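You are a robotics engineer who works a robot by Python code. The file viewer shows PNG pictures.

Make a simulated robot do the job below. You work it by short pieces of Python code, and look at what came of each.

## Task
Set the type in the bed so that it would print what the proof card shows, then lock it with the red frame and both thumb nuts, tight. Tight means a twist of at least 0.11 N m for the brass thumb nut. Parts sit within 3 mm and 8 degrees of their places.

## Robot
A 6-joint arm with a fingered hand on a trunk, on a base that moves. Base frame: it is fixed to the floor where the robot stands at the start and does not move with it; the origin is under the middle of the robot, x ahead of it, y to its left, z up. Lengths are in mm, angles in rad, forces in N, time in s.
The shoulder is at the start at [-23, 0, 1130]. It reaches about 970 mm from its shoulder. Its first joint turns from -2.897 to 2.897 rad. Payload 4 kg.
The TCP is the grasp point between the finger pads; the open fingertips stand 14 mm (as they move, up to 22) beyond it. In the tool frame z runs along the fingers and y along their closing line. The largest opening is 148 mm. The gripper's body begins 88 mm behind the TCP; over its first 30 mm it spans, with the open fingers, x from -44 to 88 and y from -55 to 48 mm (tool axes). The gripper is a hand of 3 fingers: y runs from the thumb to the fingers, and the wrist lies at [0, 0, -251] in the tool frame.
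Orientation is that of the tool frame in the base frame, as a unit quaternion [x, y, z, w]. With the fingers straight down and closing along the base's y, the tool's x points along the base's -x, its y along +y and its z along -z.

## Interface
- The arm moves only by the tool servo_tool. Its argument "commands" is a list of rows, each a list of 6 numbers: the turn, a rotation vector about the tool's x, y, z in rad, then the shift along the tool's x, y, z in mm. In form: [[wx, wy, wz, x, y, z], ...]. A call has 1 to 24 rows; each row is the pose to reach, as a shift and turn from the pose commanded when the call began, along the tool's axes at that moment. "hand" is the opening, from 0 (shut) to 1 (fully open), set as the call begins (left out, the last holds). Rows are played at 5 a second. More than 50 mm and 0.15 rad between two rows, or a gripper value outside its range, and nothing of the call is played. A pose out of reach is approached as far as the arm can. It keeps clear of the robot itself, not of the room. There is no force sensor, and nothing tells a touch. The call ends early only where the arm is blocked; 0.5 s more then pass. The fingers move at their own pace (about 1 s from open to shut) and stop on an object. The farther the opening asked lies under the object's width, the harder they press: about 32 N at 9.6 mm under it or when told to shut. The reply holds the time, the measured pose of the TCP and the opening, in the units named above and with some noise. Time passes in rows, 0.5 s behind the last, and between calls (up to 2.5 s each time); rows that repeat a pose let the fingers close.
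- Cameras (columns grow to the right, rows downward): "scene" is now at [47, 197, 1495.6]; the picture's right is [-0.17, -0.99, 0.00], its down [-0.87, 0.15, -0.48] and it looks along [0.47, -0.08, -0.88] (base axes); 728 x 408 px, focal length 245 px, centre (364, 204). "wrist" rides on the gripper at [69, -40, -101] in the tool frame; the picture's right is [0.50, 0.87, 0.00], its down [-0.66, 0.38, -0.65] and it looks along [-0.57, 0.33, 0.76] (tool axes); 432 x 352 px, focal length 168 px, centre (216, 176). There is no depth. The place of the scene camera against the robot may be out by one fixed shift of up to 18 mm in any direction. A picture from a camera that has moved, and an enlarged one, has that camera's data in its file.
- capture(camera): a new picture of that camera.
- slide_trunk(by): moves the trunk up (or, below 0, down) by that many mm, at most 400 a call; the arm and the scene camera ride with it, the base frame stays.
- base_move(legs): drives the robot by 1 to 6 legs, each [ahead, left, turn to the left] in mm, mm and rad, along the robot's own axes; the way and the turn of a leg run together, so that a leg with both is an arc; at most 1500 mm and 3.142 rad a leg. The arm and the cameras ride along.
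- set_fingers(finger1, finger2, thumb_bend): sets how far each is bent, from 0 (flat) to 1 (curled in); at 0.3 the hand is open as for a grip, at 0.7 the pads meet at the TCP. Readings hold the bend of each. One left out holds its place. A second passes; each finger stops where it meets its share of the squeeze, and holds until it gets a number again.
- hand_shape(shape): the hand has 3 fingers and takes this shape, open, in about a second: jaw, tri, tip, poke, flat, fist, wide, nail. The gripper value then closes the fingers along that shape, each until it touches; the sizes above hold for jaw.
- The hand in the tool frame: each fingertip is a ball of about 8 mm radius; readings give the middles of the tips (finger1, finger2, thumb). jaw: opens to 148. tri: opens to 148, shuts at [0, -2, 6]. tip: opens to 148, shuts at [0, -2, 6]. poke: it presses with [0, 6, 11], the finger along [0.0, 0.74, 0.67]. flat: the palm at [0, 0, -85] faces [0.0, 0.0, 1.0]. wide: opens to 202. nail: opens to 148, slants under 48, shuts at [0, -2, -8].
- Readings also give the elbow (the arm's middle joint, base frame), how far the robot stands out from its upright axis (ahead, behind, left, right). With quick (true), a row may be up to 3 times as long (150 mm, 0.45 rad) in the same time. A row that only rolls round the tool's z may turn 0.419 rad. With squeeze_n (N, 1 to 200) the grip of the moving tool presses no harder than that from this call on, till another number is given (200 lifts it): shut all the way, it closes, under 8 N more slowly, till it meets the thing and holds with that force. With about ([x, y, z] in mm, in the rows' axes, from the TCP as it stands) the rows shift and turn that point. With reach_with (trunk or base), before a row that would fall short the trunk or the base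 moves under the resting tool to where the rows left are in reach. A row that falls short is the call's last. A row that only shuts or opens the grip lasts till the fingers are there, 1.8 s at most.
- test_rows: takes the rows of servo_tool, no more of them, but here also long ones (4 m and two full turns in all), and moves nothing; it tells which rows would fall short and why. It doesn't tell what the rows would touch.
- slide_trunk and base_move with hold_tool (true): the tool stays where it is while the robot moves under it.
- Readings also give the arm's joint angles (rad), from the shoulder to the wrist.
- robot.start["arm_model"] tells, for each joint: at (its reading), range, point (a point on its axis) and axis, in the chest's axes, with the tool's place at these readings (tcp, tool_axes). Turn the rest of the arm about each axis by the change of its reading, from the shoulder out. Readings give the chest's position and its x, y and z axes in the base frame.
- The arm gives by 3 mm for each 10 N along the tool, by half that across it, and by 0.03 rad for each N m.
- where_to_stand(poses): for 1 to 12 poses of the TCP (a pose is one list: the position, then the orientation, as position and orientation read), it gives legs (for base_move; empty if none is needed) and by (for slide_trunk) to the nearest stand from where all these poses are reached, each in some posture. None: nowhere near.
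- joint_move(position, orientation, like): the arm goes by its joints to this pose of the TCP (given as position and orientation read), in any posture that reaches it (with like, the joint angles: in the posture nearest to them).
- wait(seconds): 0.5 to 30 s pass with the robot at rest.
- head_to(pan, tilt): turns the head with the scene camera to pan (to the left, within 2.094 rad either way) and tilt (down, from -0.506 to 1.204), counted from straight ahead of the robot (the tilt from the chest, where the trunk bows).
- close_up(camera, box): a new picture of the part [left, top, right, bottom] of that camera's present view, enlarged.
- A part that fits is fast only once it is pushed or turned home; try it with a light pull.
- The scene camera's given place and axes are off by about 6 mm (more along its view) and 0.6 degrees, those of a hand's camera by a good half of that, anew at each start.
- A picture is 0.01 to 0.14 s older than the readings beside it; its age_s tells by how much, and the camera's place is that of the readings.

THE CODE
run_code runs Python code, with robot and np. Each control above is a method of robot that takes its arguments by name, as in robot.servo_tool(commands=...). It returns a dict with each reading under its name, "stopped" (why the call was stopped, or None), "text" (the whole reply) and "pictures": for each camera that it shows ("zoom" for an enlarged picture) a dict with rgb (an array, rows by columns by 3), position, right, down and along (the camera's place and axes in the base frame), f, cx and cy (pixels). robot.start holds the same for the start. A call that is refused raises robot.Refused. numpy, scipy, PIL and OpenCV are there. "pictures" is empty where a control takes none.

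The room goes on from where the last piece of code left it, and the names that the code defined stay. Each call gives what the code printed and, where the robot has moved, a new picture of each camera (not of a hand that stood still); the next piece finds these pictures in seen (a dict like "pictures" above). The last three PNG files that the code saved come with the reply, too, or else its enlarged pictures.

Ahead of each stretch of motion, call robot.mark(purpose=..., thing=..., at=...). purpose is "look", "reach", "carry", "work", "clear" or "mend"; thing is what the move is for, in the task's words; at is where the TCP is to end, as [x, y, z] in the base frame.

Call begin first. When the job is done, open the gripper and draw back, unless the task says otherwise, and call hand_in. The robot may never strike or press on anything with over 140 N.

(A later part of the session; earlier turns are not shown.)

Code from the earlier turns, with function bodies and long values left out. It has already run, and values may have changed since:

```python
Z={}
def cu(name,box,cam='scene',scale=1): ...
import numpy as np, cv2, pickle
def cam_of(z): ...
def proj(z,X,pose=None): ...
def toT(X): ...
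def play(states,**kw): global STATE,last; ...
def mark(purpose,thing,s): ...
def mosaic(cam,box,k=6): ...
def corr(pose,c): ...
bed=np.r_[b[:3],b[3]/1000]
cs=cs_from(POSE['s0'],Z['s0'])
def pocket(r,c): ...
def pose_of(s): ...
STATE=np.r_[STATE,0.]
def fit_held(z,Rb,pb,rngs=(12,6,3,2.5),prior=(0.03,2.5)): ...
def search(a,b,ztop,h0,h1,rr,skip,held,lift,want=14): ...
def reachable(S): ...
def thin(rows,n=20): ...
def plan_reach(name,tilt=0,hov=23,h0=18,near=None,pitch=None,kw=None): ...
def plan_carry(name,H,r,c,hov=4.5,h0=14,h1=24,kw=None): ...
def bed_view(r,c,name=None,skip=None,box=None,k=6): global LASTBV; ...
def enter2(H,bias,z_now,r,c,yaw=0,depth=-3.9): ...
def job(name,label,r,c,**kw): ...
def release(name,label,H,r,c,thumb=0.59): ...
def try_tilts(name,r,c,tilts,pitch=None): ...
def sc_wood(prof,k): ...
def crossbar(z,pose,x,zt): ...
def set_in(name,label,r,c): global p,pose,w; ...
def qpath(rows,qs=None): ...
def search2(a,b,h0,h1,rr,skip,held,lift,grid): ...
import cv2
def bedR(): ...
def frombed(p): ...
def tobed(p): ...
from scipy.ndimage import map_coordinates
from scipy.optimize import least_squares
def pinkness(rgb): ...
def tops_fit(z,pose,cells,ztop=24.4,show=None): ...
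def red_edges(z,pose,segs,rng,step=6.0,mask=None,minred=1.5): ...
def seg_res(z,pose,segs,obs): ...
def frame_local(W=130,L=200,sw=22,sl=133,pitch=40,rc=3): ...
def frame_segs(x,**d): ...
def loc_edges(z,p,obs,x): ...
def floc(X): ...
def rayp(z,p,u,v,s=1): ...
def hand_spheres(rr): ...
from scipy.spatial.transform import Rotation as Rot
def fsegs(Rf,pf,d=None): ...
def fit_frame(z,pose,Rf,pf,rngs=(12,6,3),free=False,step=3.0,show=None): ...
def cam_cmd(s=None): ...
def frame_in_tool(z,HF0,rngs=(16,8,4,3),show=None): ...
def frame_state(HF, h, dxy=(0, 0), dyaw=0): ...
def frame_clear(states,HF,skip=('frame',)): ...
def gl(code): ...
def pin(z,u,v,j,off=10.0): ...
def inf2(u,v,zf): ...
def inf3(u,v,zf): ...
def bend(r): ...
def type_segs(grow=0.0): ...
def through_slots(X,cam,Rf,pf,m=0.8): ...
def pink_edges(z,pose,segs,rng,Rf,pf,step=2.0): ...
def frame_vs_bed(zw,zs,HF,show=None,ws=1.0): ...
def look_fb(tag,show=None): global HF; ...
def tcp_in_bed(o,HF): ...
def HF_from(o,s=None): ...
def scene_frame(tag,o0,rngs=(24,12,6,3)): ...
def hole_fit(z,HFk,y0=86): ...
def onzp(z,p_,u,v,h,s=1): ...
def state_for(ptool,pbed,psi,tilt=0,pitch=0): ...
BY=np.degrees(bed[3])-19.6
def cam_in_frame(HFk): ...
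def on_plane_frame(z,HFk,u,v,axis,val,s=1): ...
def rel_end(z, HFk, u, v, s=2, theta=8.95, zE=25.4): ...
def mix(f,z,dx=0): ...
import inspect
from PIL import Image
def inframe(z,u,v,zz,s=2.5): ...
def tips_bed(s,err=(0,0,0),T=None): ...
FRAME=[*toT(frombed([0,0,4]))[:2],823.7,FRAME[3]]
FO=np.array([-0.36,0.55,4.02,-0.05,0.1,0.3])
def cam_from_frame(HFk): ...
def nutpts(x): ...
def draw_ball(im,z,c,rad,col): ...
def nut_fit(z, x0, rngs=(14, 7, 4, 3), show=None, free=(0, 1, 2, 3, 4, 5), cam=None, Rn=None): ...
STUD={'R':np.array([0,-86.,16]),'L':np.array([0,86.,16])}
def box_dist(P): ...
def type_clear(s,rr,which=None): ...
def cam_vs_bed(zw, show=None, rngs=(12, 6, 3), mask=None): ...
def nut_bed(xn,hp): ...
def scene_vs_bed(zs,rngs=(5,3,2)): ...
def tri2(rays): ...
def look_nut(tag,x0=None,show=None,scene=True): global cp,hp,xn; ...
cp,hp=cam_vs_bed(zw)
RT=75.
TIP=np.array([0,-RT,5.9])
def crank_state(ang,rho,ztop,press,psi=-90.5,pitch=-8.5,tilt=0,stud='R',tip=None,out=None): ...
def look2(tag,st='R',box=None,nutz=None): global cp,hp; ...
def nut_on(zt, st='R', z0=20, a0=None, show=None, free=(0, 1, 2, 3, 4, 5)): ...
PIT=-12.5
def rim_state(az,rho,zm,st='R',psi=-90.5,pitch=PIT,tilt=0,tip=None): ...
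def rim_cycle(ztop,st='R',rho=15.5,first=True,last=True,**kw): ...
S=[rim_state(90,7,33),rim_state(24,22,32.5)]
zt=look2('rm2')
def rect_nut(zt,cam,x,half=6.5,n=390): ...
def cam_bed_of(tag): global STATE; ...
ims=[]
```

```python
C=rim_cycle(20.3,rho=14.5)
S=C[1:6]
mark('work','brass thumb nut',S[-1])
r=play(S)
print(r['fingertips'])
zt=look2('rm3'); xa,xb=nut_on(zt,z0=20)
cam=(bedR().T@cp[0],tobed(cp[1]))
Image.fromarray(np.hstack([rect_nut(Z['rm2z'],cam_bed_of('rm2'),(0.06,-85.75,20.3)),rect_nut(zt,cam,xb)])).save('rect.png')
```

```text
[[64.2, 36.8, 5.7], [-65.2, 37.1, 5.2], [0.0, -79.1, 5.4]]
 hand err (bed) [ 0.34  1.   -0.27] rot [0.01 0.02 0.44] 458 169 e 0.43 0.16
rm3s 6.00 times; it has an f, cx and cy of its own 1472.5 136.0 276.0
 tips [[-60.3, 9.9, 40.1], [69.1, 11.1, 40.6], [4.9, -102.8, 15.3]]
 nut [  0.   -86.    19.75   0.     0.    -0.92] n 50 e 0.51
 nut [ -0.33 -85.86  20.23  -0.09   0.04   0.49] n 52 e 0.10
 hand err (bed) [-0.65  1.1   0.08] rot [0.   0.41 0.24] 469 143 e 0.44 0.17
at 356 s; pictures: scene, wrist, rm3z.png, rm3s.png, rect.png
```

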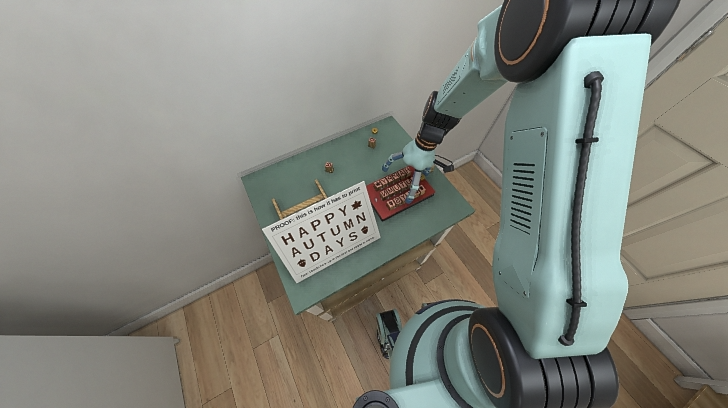

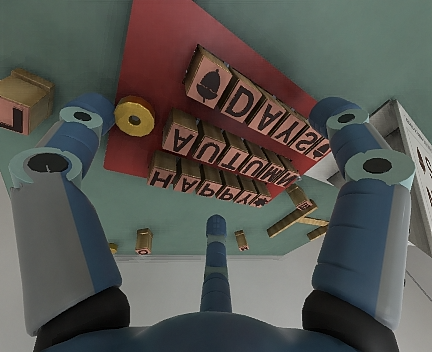

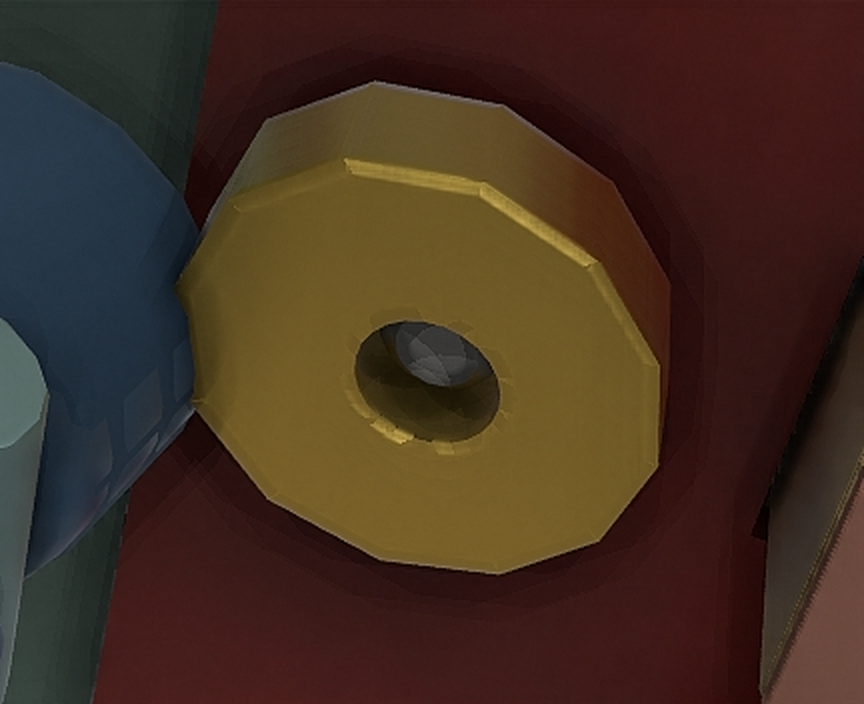

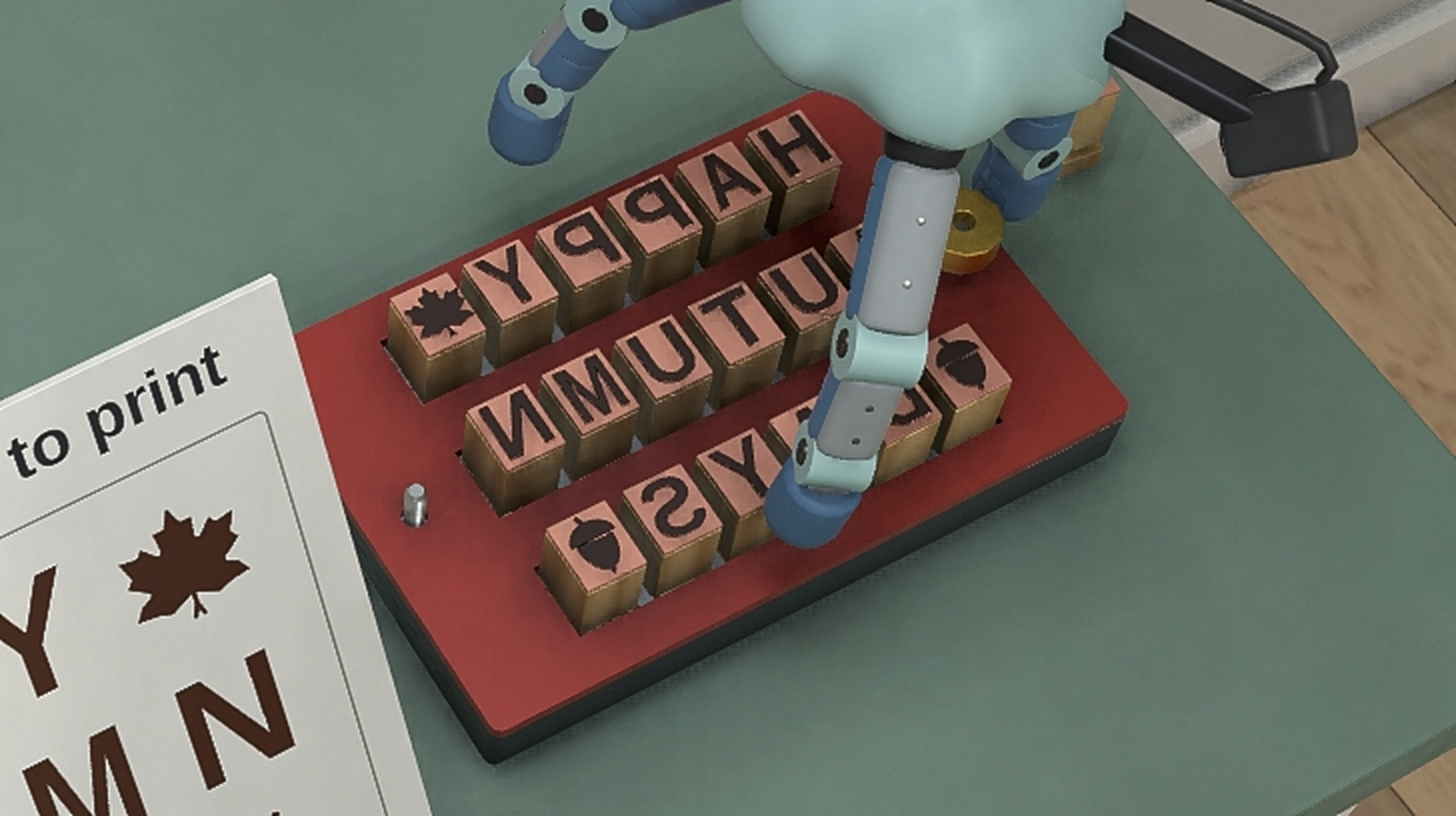

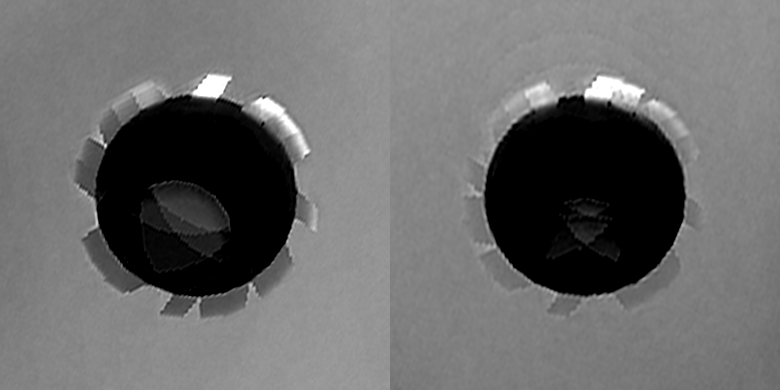

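```python
def uv_state(x,u,zm,st='R',psi=-90.5,pitch=PIT,tilt=0,tip=None):
    # x: along the pass (+ at its start), u: outwards from the stud
    sg=1 if st=='R' else -1
    p=np.r_[STUD[st][:2]+sg*np.array([x,-u]),zm]
    return state_for(TIP if tip is None else tip,p-np.array([0.0,1.2,0.2]),psi,tilt,pitch)
def pass_pts(phis,pre=12.,lead=4.,rx=14.8,rho=17.3):
    return [(rx*np.cos(np.radians(f)),(rho-pre)*np.sin(np.radians(f))+lead*np.cos(np.radians(f))) for f in phis]
def pass_rows(ztop,st='R',phis=(0,30,60,90,120,150,180),start=True,end=True,pre=12.,**kw):
    zm=max(13.6,ztop-4); zh=ztop+11.5; S=[]
    if start: S+=[uv_state(22,-2,zm+2.5,st,**kw)]
    S+=[uv_state(x,u,zm,st,**kw) for x,u in pass_pts(phis,pre)]
    if end: S+=[uv_state(-21,-5,zm+5,st,**kw),uv_state(-10,-6,zh,st,**kw),uv_state(19,-5,zh,st,**kw)]
    return S
print(np.round(pass_pts((0,30,60,90,120,150,180)),1))
S=pass_rows(20.2,phis=(90,120,150,180),start=False)
print([np.round(type_clear(s,(RT,)*3)[0],1).tolist() for s in pass_rows(16.2)])
mark('work','brass thumb nut',S[-1])
r=play(S)
print(r['fingertips'])
zt=look2('rm4'); xa,xb=nut_on(zt,z0=19.5)
cam=(bedR().T@cp[0],tobed(cp[1]))
ref=rect_nut(Z['rm2z'],cam_bed_of('rm2'),(0.06,-85.75,20.3))
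Image.fromarray(np.hstack([ref,rect_nut(zt,cam,xb)])).save('rect.png')
```

```text
[[ 14.8   4. ]
 [ 12.8   6.1]
 [  7.4   6.6]
 [  0.    5.3]
 [ -7.4   2.6]
 [-12.8  -0.8]
 [-14.8  -4. ]]
[[5.5, 30.5, 12.1], [3.0, 22.9, 17.1], [3.2, 21.0, 19.0], [5.2, 16.2, 19.4], [10.1, 10.0, 18.1], [16.3, 5.1, 15.4], [21.2, 3.2, 12.1], [23.0, 3.0, 9.3], [30.7, 8.0, 9.8], [27.1, 17.6, 6.9], [17.1, 33.7, 9.9]]
[[64.2, 36.8, 5.7], [-65.2, 37.1, 5.2], [0.3, -74.9, 5.6]]
 hand err (bed) [ 0.46 -0.39 -0.13] rot [0.03 0.4  0.23] 470 154 e 0.44 0.15
rm4s 6.00 times; it has an f, cx and cy of its own 1472.5 136.0 276.0
 tips [[-44.9, 26.2, 56.2], [84.5, 27.0, 55.9], [19.3, -82.5, 31.6]]
 nut [  0.   -86.    19.72   0.     0.    16.29] n 37 e 0.78
 nut [  0.09 -85.74  19.65  -0.65   0.1   17.83] n 43 e 0.09
 hand err (bed) [-0.65  1.1   0.08] rot [0.   0.41 0.24] 469 143 e 0.44 0.17
at 358 s; pictures: scene, wrist, rm4z.png, rm4s.png, rect.png
```

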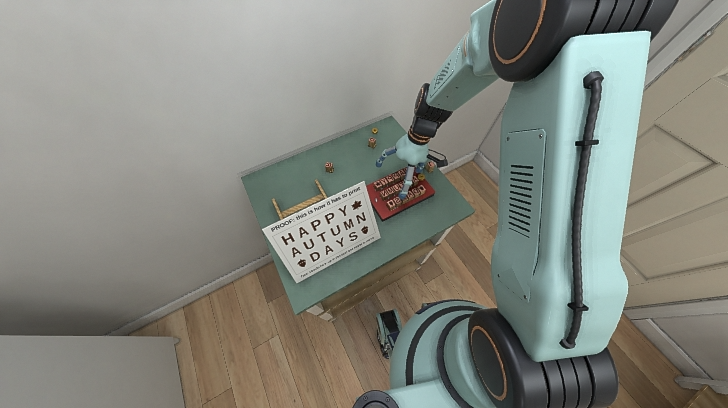

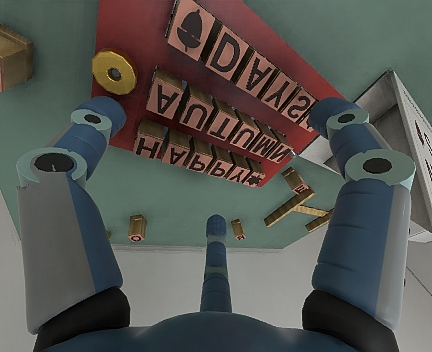

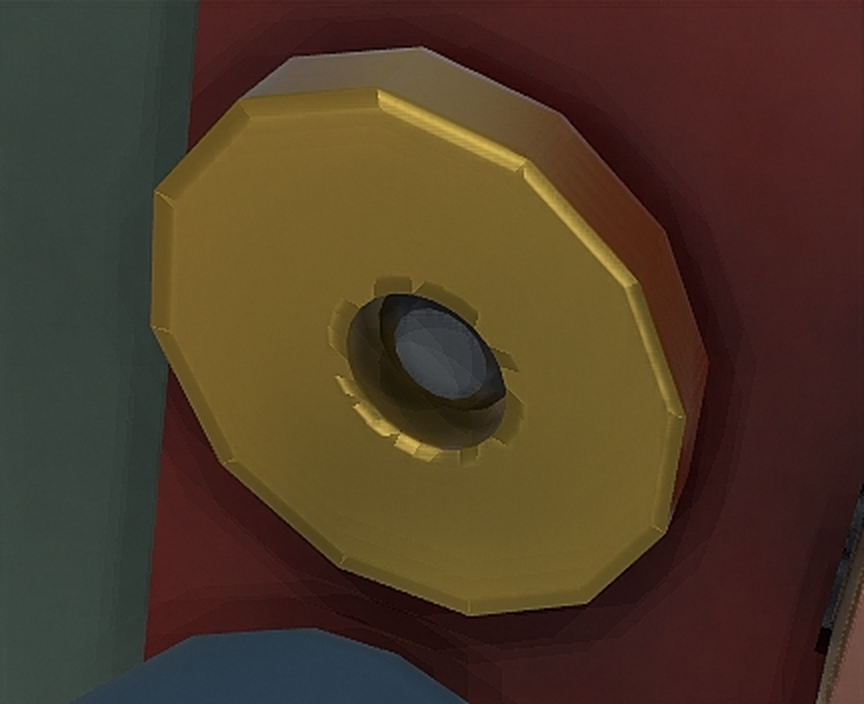

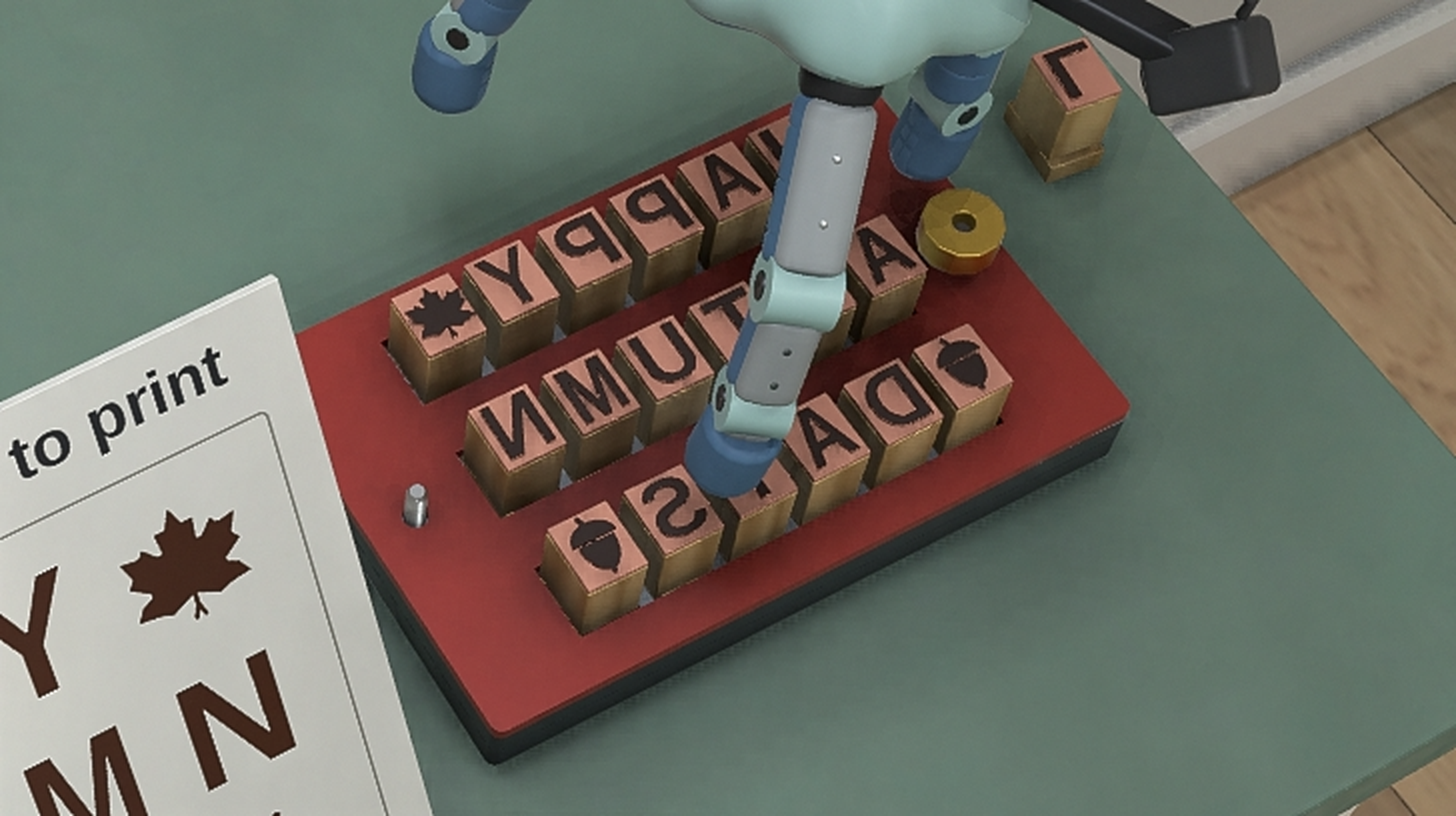

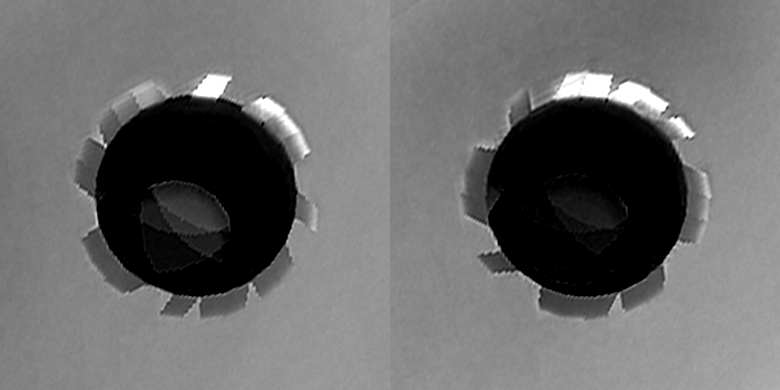

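```python
def ring_sig(zt,cam,x):
    a=np.radians(np.arange(0,360,2.)); out=[]
    def samp(rr):
        P=np.c_[x[0]+rr*np.cos(a),x[1]-rr*np.sin(a),np.full(a.size,x[2])]; q=proj(zt,P,cam)
        return map_coordinates(zt['rgb'][...,0].astype(float),[q[:,1]-.5,q[:,0]-.5],order=1)
    d=np.abs((samp(3.7)+samp(3.85))/2-(samp(4.6)+samp(4.9))/2)
    from scipy.ndimage import maximum_filter1d
    return d/(maximum_filter1d(d,21,mode='wrap')+1)
REF=ring_sig(Z['rm2z'],cam_bed_of('rm2'),(0.06,-85.75,20.3)); REFA=2.03
def turn_of(zt,x):
    cam=(bedR().T@cp[0],tobed(cp[1])); s=ring_sig(zt,cam,x); out=[]
    for k in range(12):
        ang=(REFA-x[5])%30+30*k
        out.append((np.corrcoef(np.interp((np.arange(180)-ang/2)%180,np.arange(181),np.r_[REF,REF[0]]),s)[0,1],ang))
    out.sort(reverse=True); print(' turn (mod 360) %.1f  corr %.2f next %.2f'%(out[0][1],out[0][0],out[1][0])); return out[0][1]
turn_of(zt,xb)
S=pass_rows(19.3)+pass_rows(18.6)
mark('work','brass thumb nut',S[-1])
r=play(S)
zt=look2('rm5'); xa,xb=nut_on(zt,z0=18.5); turn_of(zt,xb)
```

```text
hand err (bed) [-0.65  1.1   0.08] rot [0.   0.41 0.24] 469 143 e 0.44 0.17
 turn (mod 360) 224.2  corr 0.64 next 0.33
 hand err (bed) [ 0.93 -0.04  0.24] rot [0.07 0.41 0.37] 469 156 e 0.46 0.15
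rm5s 6.00 times; it has an f, cx and cy of its own 1472.5 136.0 276.0
 tips [[-44.5, 26.4, 55.0], [84.8, 27.5, 54.7], [19.9, -82.2, 30.4]]
 nut [  0.   -86.    18.32   0.     0.    22.74] n 48 e 0.80
 nut [ -0.11 -85.81  18.69   0.17   0.01  23.53] n 48 e 0.08
 turn (mod 360) 218.5  corr 0.64 next 0.33
at 363 s; pictures: scene, wrist, rm5z.png, rm5s.png
```

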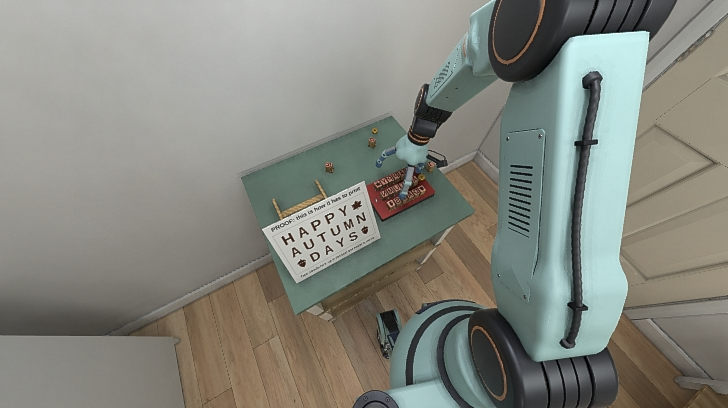

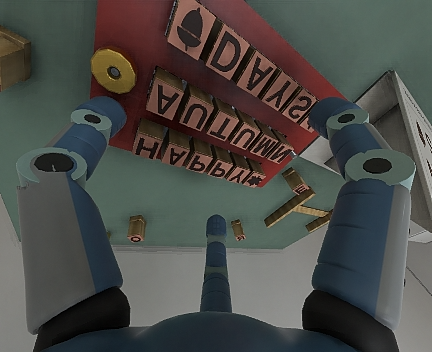

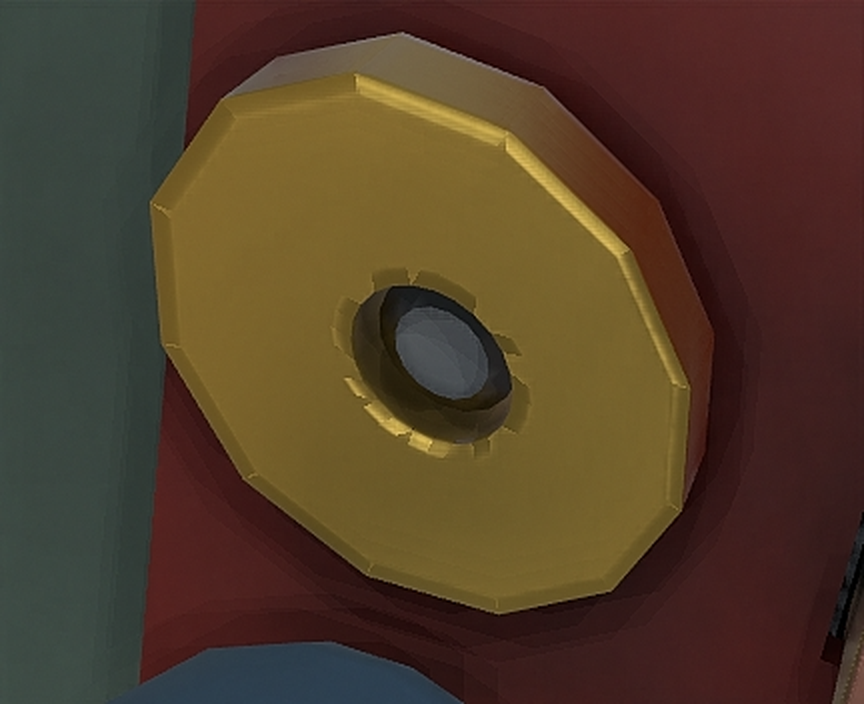

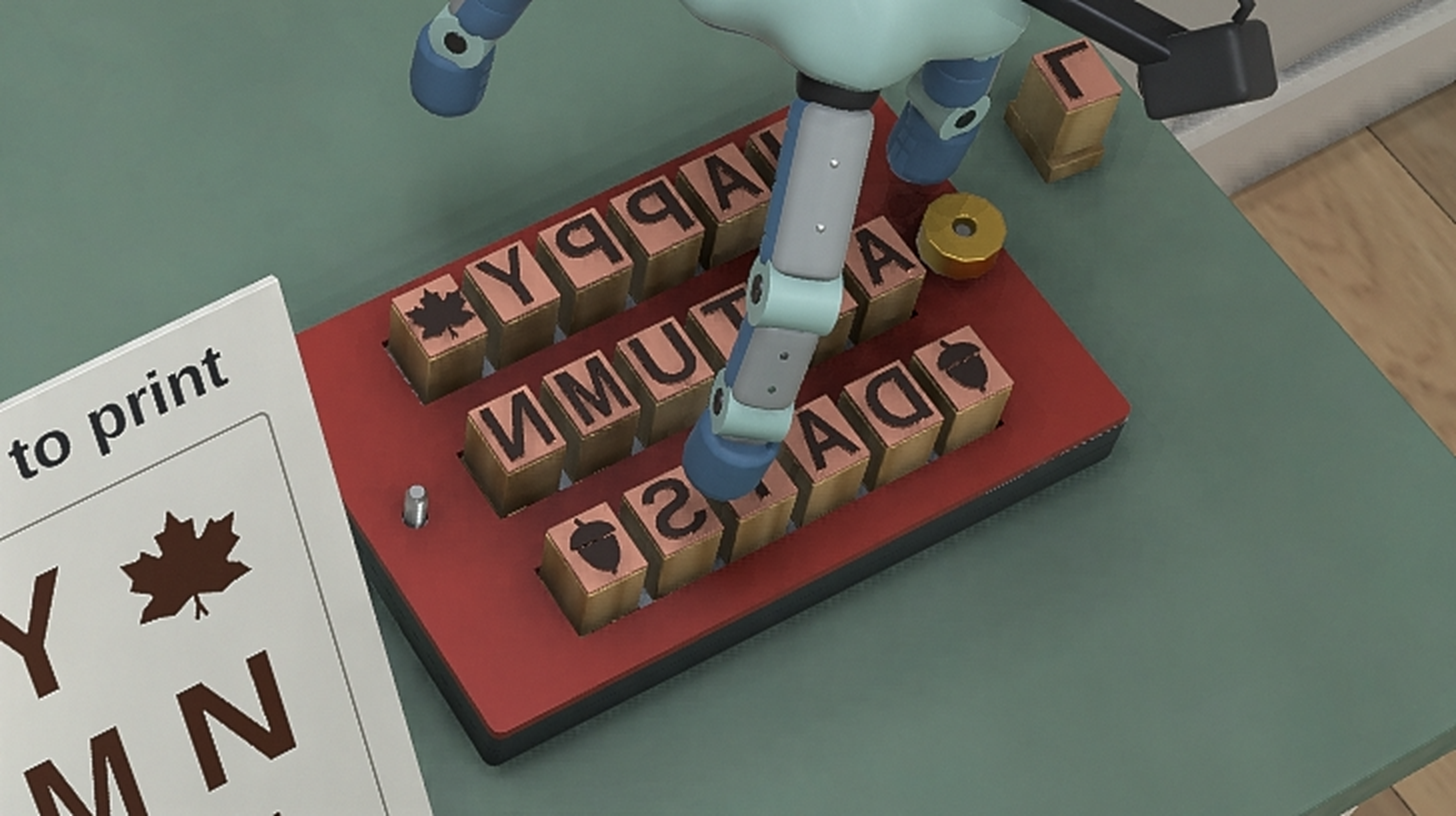

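```python
def pass_pts(phis,pre=12.,lead=4.,rx=14.6,rho=17.3):
    out=[]
    for f in np.radians(phis):
        out.append((rx*np.cos(f),rho*np.sin(f)-pre*max(0,np.sin(f))+lead*np.cos(f)))
    return out
def pass_rows(ztop,st='R',phis=(-22,8,48,90,130,165,198),start=True,end=True,pre=13.,**kw):
    zm=max(13.6,ztop-4); zh=ztop+11.5; S=[]
    if start: S+=[uv_state(21.5,-6.5,zm+2.5,st,**kw)]
    S+=[uv_state(x,u,zm,st,**kw) for x,u in pass_pts(phis,pre)]
    if end: S+=[uv_state(-20,-8,zm+5,st,**kw),uv_state(-10,-7,zh,st,**kw),uv_state(19,-6.5,zh,st,**kw)]
    return S
print(np.round(pass_pts((-22,8,48,90,130,165,198),13),1))
print([np.round(type_clear(s,(RT,)*3)[0],1).tolist() for s in pass_rows(16.2)])
S=pass_rows(18.4)+pass_rows(17.8)
mark('work','brass thumb nut',S[-1])
r=play(S)
zt=look2('rm6'); xa,xb=nut_on(zt,z0=17.8); turn_of(zt,xb)
```

```text
[[ 13.5  -2.8]
 [ 14.5   4.6]
 [  9.8   5.9]
 [  0.    4.3]
 [ -9.4   0.7]
 [-14.1  -2.8]
 [-13.9  -9.2]]
[[5.5, 30.0, 8.2], [3.1, 21.7, 10.3], [3.0, 22.5, 17.6], [4.1, 18.3, 18.7], [10.1, 10.0, 17.1], [18.1, 4.3, 13.5], [22.3, 3.1, 10.4], [22.1, 3.1, 4.1], [29.8, 8.0, 7.7], [27.1, 17.6, 5.9], [17.1, 33.7, 8.5]]
 hand err (bed) [-0.15  0.89  0.63] rot [ 0.25 -1.32 -0.68] 51 23 e 1.31 1.59
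rm6s 6.00 times; it has an f, cx and cy of its own 1472.5 136.0 276.0
 tips [[-45.0, 30.0, 52.8], [84.3, 28.7, 56.3], [18.4, -79.0, 29.3]]
 nut [  0.  -86.   18.8   0.    0.   22. ] n 0 e nan
 nut [  0.  -86.   18.8   0.    0.   22. ] n 0 e nan
 turn (mod 360) 10.0  corr 0.14 next 0.09
at 368 s; pictures: scene, wrist, rm6z.png, rm6s.png
```

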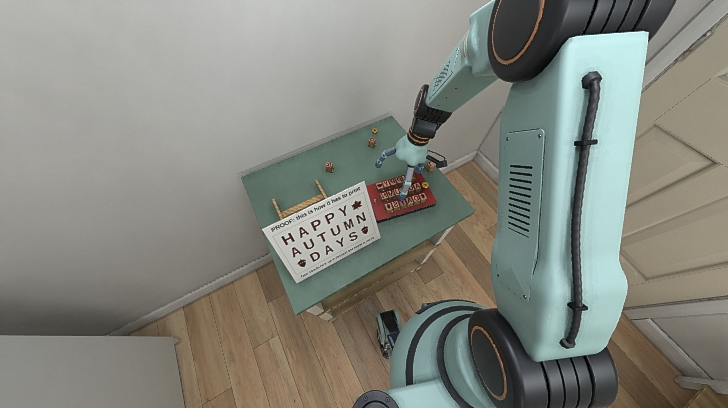

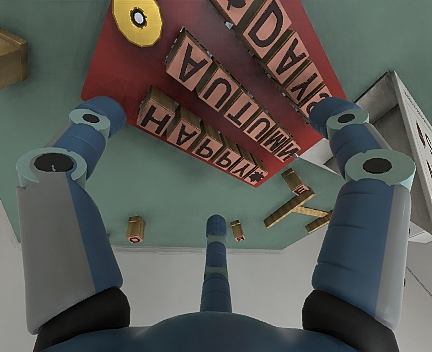

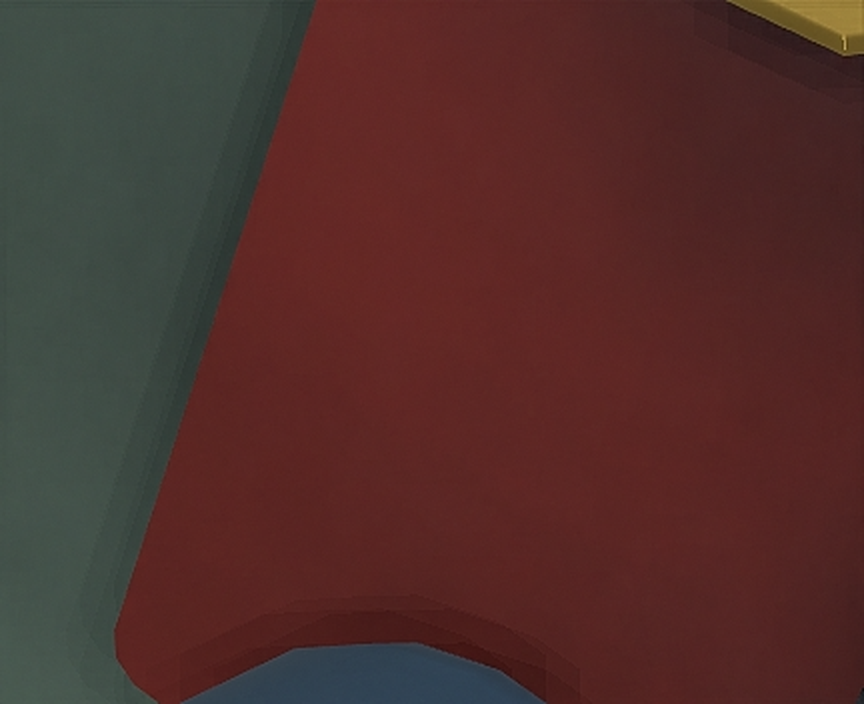

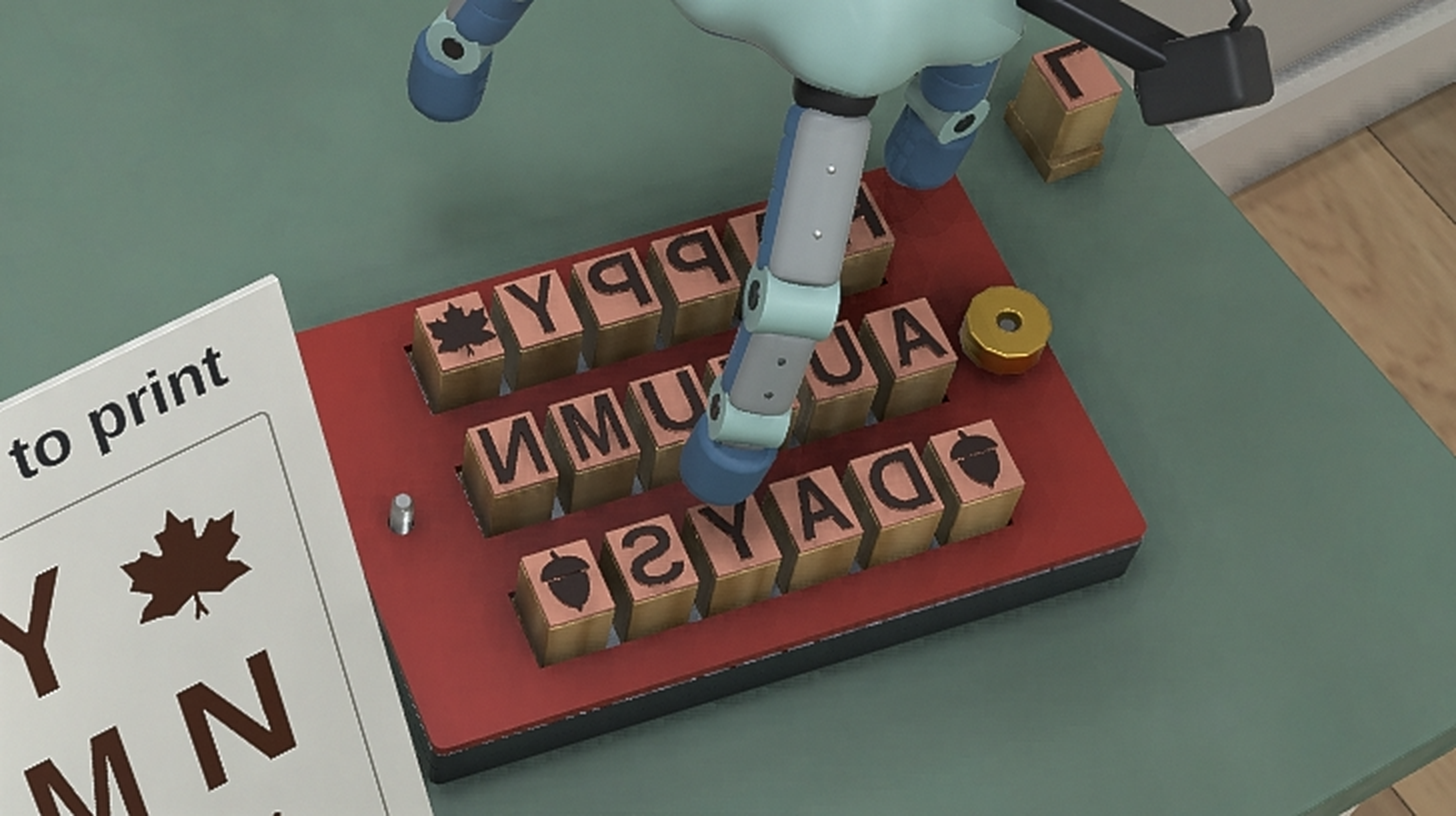

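```python
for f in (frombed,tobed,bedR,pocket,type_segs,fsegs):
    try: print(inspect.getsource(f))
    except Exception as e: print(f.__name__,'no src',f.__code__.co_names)
print(bed,BY)
bed_old=np.array(bed).copy()
zs=Z['rm6s']; ps=corr(cam_of(zs),cs)
pL=onzp(zs,ps,402,500,819.64+16,2); pR=onzp(zs,ps,1009,322,819.64+18,2)
print(tobed(pL),tobed(pR),np.linalg.norm(pL-pR))
```

```text
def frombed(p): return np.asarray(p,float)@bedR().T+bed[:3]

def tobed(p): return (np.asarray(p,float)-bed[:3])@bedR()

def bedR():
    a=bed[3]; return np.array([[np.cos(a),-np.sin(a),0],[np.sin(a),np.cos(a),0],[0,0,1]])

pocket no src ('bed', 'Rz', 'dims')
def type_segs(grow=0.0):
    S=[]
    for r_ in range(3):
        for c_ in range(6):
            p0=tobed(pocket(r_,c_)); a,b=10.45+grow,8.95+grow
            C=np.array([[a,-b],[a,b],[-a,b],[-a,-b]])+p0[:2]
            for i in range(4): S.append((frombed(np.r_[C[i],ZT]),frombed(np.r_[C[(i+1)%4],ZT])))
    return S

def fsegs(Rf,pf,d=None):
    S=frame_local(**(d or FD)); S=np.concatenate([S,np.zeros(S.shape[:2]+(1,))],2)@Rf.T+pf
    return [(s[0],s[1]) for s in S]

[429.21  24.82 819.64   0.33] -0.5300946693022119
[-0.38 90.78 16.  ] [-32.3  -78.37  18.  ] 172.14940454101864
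at 368 s; pictures: none, as the robot has not moved
```

```python
def set_bed(c,yaw):
    global BY,FRAME
    bed[:2]=c[:2]; bed[3]=yaw; BY=np.degrees(yaw)-19.6
    FRAME=[*toT(frombed([0,0,4]))[:2],823.7,yaw]
d=pL-pR; set_bed((pL+pR)/2,np.arctan2(d[1],d[0])-np.pi/2)
print(bed,BY,toT(bed[:3]))
def refit_bed(zs,zw=None,rngs=(10,5,3,2),show=None):
    # bed x, y, yaw from the scene picture (type faces and frame edges)
    P0=corr(cam_of(zs),cs); P0=(Rot.from_rotvec(P0[0][:,2]*np.radians(-0.2)).as_matrix()@P0[0],P0[1])
    b0=np.array(bed).copy(); c0=np.array([429.21,24.82,839.64])
    dR=Rot.from_rotvec(corr(cam_of(zs),cs)[0][:,2]*np.radians(-0.2)).as_matrix()
    P0=(P0[0],c0+dR@(P0[1]-c0)+corr(cam_of(zs),cs)[0]@np.array([-0.06,-0.2,1.45]))
    def geo(x):
        set_bed(b0[:2]+x[:2],b0[3]+np.radians(x[2]))
        Rf=bedR()@Rot.from_rotvec(np.radians(FO[3:6])).as_matrix(); pf=frombed(FO[:3])
        return type_segs(-0.18),fsegs(Rf,pf),Rf,pf
    x=np.zeros(3)
    for rng in rngs:
        TS,FS,Rf,pf=geo(x); ow=pink_edges(zs,P0,TS,rng,Rf,pf); of=red_edges(zs,P0,FS,rng,step=3)
        def res(x):
            TS,FS,Rf,pf=geo(x); return np.r_[seg_res(zs,P0,TS,ow),0.3*seg_res(zs,P0,FS,of)]
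        s=least_squares(res,x,loss='soft_l1',f_scale=0.3); x=s.x
    geo(x); T=toT(bed[:3])
    print(' bed moved',np.round(x,2),'now T',np.round(T[:2],2),'yaw %.2f'%BY,len(ow),len(of),'e %.2f'%np.median(np.abs(s.fun)),'| from the start %.1f mm %.1f deg'%(np.linalg.norm(bed[:2]-bed_old[:2]),np.degrees(bed[3]-bed_old[3])))
    return x
refit_bed(zs)
for n,p in (('near-left',[-65,100,0]),('far-left',[65,100,0]),('near-right',[-65,-100,0]),('far-right',[65,-100,0]),('studL',STUD['L']),('studR',STUD['R'])): print(n,np.round(toT(frombed(p)),1))
zw=mosaic('wrist',[0,0,432,264],4); Z['rm6']=zw; cp,hp=cam_vs_bed(zw,show='cvb')
zc=cu('ovw',[250,110,480,320],'scene',2.5)
```

```text
[411.74  25.35 819.64   0.15] -11.21649628128883 [ 396.39 -114.24  819.64]
 bed moved [ 0.08 -0.1   0.49] now T [ 396.43 -114.36] yaw -10.73 369 270 e 0.33 | from the start 17.4 mm -10.2 deg
near-left [351.2  -4.  819.6]
far-left [478.9 -28.2 819.6]
near-right [ 313.9 -200.5  819.6]
far-right [ 441.7 -224.7  819.6]
studL [412.4 -29.9 835.6]
studR [ 380.4 -198.9  835.6]
 hand err (bed) [-0.13 -0.36 -0.36] rot [0.25 0.84 0.42] 402 178 e 0.61 0.52
ovw 1.94 times; it has an f, cx and cy of its own 476.8 362.1 182.6
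at 368 s; pictures: cvb.png, ovw.png
```

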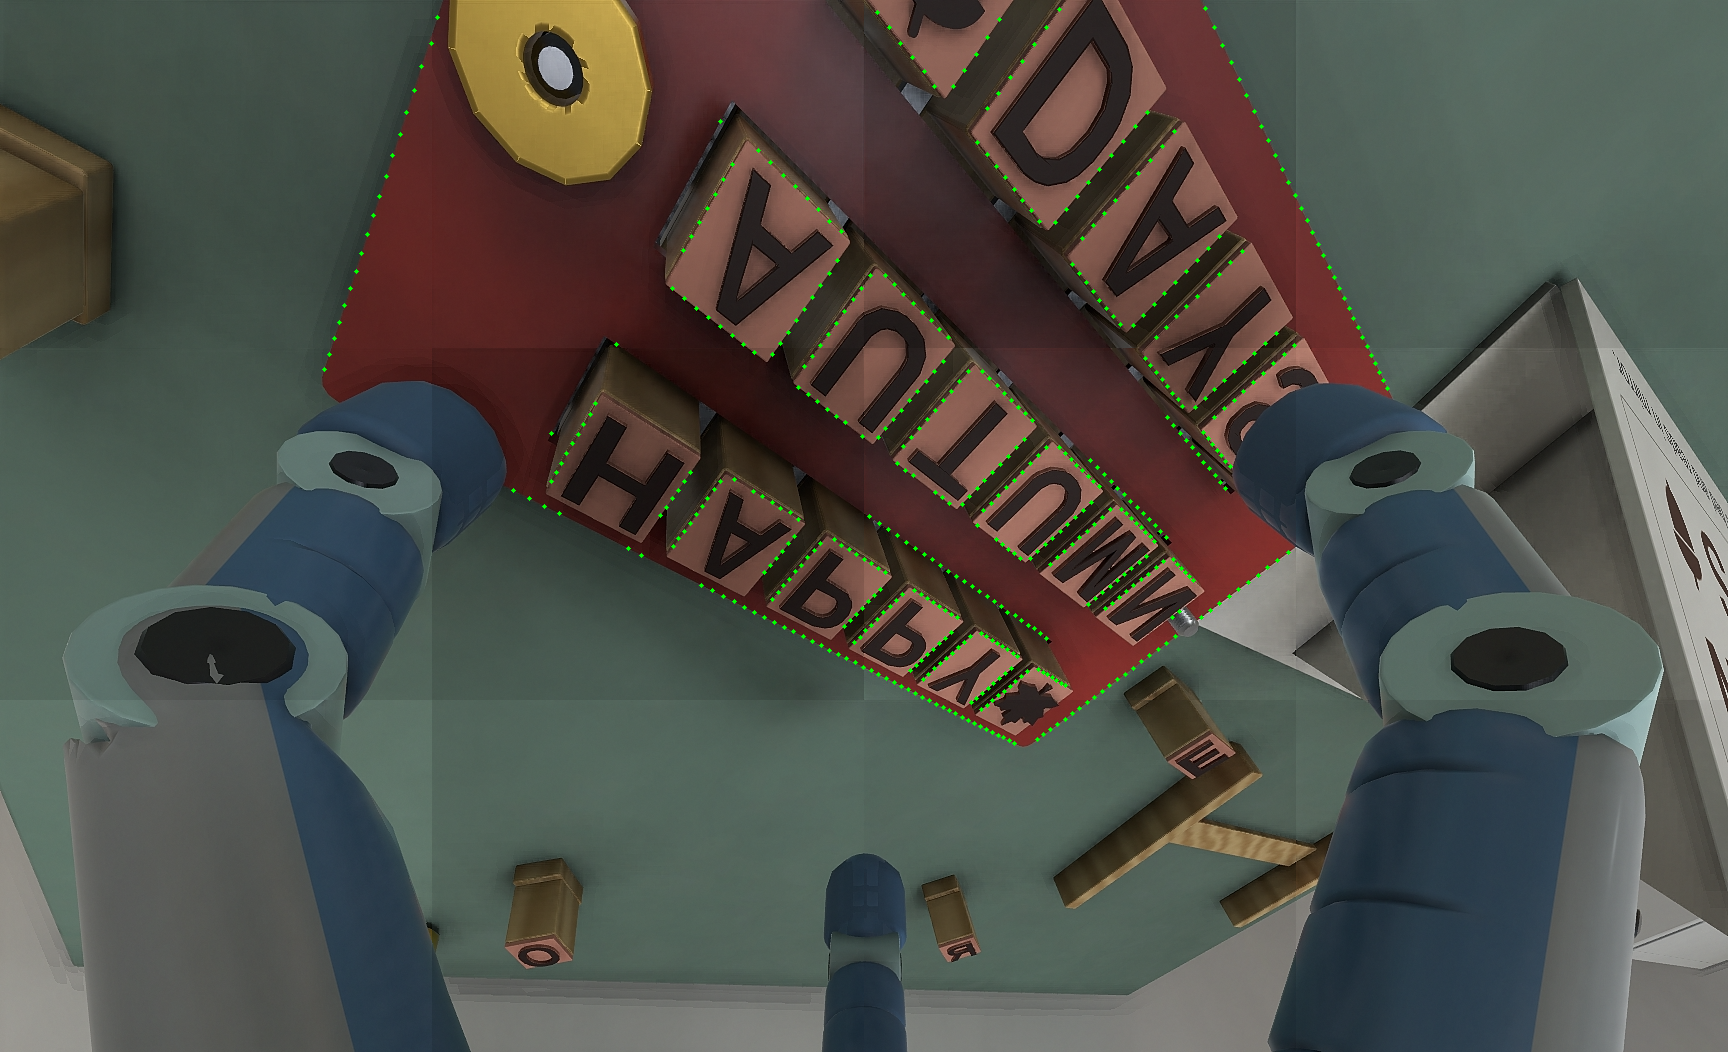

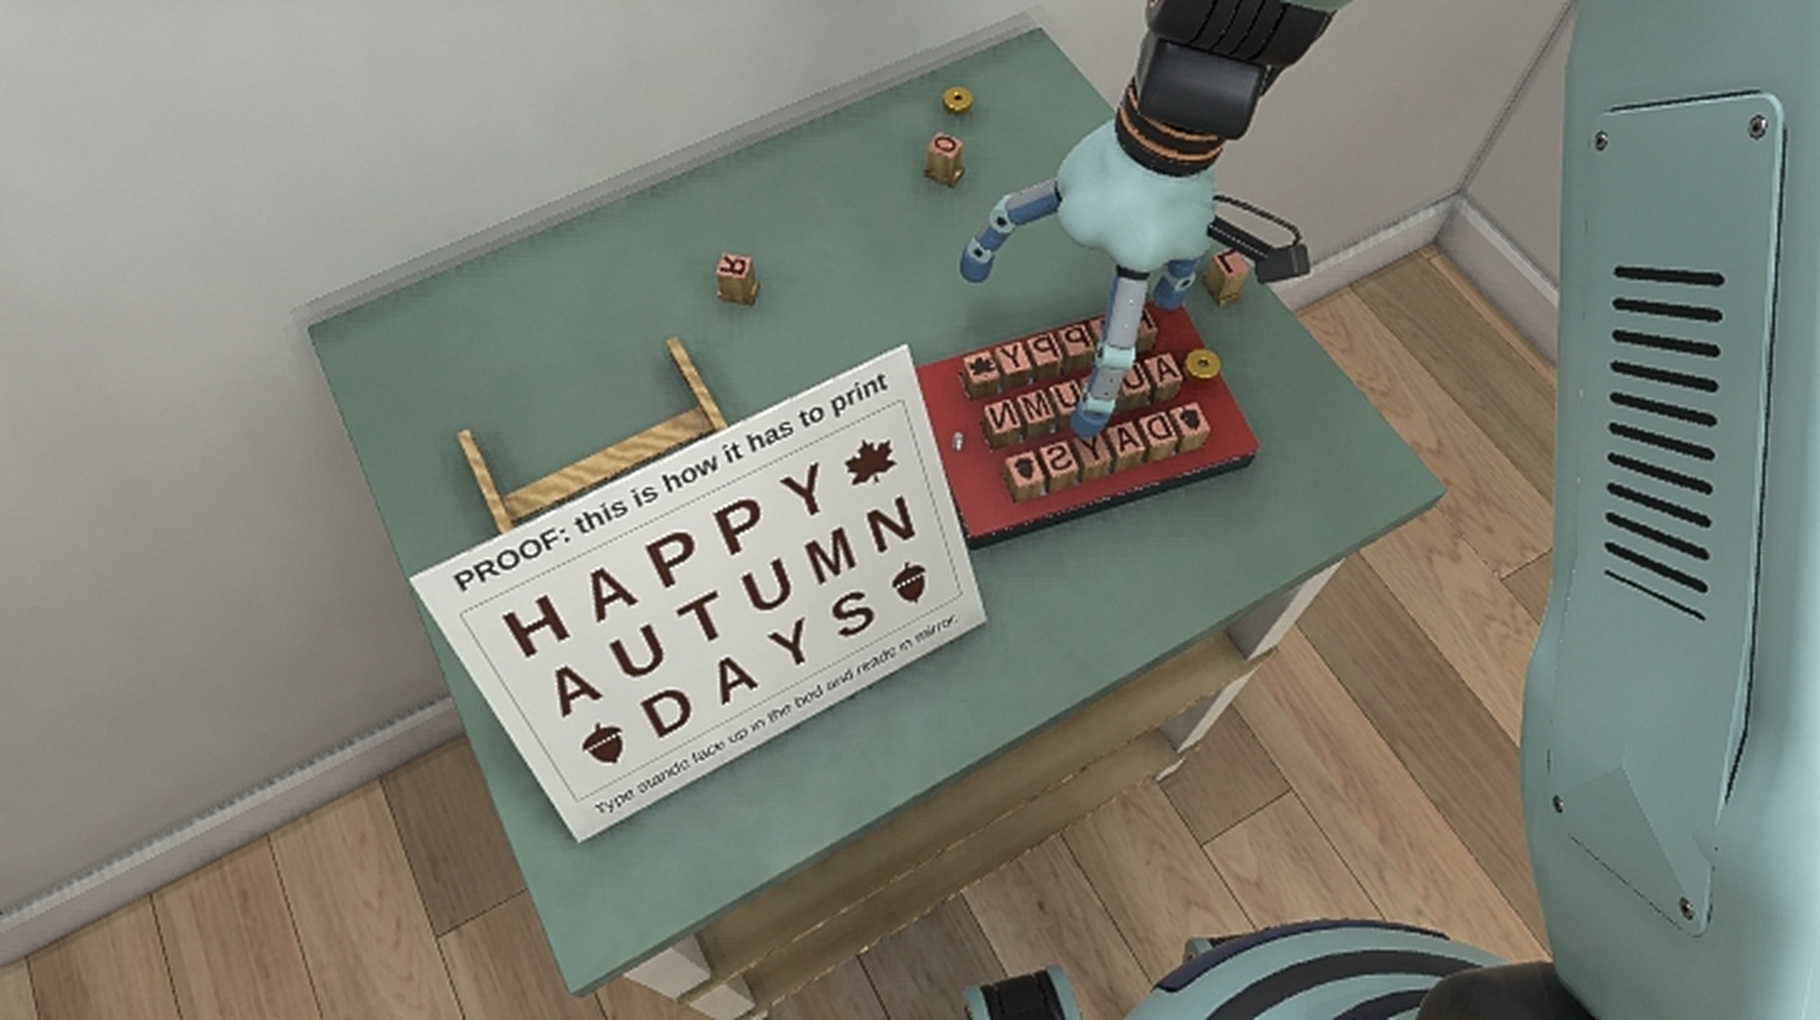

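```python
def refit_frame(zw):
    global FO
    Rf=bedR()@Rot.from_rotvec(np.radians(FO[3:6])).as_matrix(); pf=frombed(FO[:3])
    C0=cam_cmd(); Rc,pc=pose_of(STATE); x=np.r_[0,0,0,0,0,0,FO[0],FO[1],FO[5]]
    def g(x):
        dR=Rot.from_rotvec(np.radians(x[3:6])).as_matrix(); c=(dR@C0[0],pc+x[:3]+dR@(C0[1]-pc))
        Rf=bedR()@Rot.from_rotvec(np.radians([FO[3],FO[4],x[8]])).as_matrix(); pf=frombed([x[6],x[7],FO[2]]); return c,Rf,pf
    TS=type_segs(-0.18)
    for rng in (12,6,3):
        c,Rf,pf=g(x); ow=pink_edges(zw,c,TS,rng,Rf,pf); of=red_edges(zw,c,fsegs(Rf,pf),rng,step=3)
        def res(x):
            c,Rf,pf=g(x); return np.r_[0.5*seg_res(zw,c,TS,ow),seg_res(zw,c,fsegs(Rf,pf),of),x[:3]*0.1,x[3:6]]
        x=least_squares(res,x,loss='soft_l1',f_scale=0.5).x
    FO[[0,1,5]]=x[6:9]; print(' frame on bed',np.round(FO,2))
refit_frame(Z['rm6']); cp,hp=cam_vs_bed(Z['rm6'])
zt=mosaic('wrist',[104,1,176,59],6); xa,xb=nut_on(zt,z0=18.5,show='nf'); turn_of(zt,xb)
print(np.round(tips_bed(STATE,T=last['fingertips']),1))
```

```text
frame on bed [ 0.11  0.02  4.02 -0.05  0.1   0.01]
 hand err (bed) [-0.24 -0.58  0.16] rot [-0.07  0.42  0.13] 404 179 e 0.50 0.16
 nut [  0.   -86.    16.88   0.     0.     0.07] n 25 e 0.61
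 nut [ -0.44 -85.97  18.76  -0.72   0.56   0.1 ] n 29 e 0.09
 turn (mod 360) 211.9  corr 0.61 next 0.40
[[-32.4  16.8  53.5]
 [ 94.9  40.   54. ]
 [ 49.9 -78.4  29. ]]
at 368 s; pictures: nf.png
```

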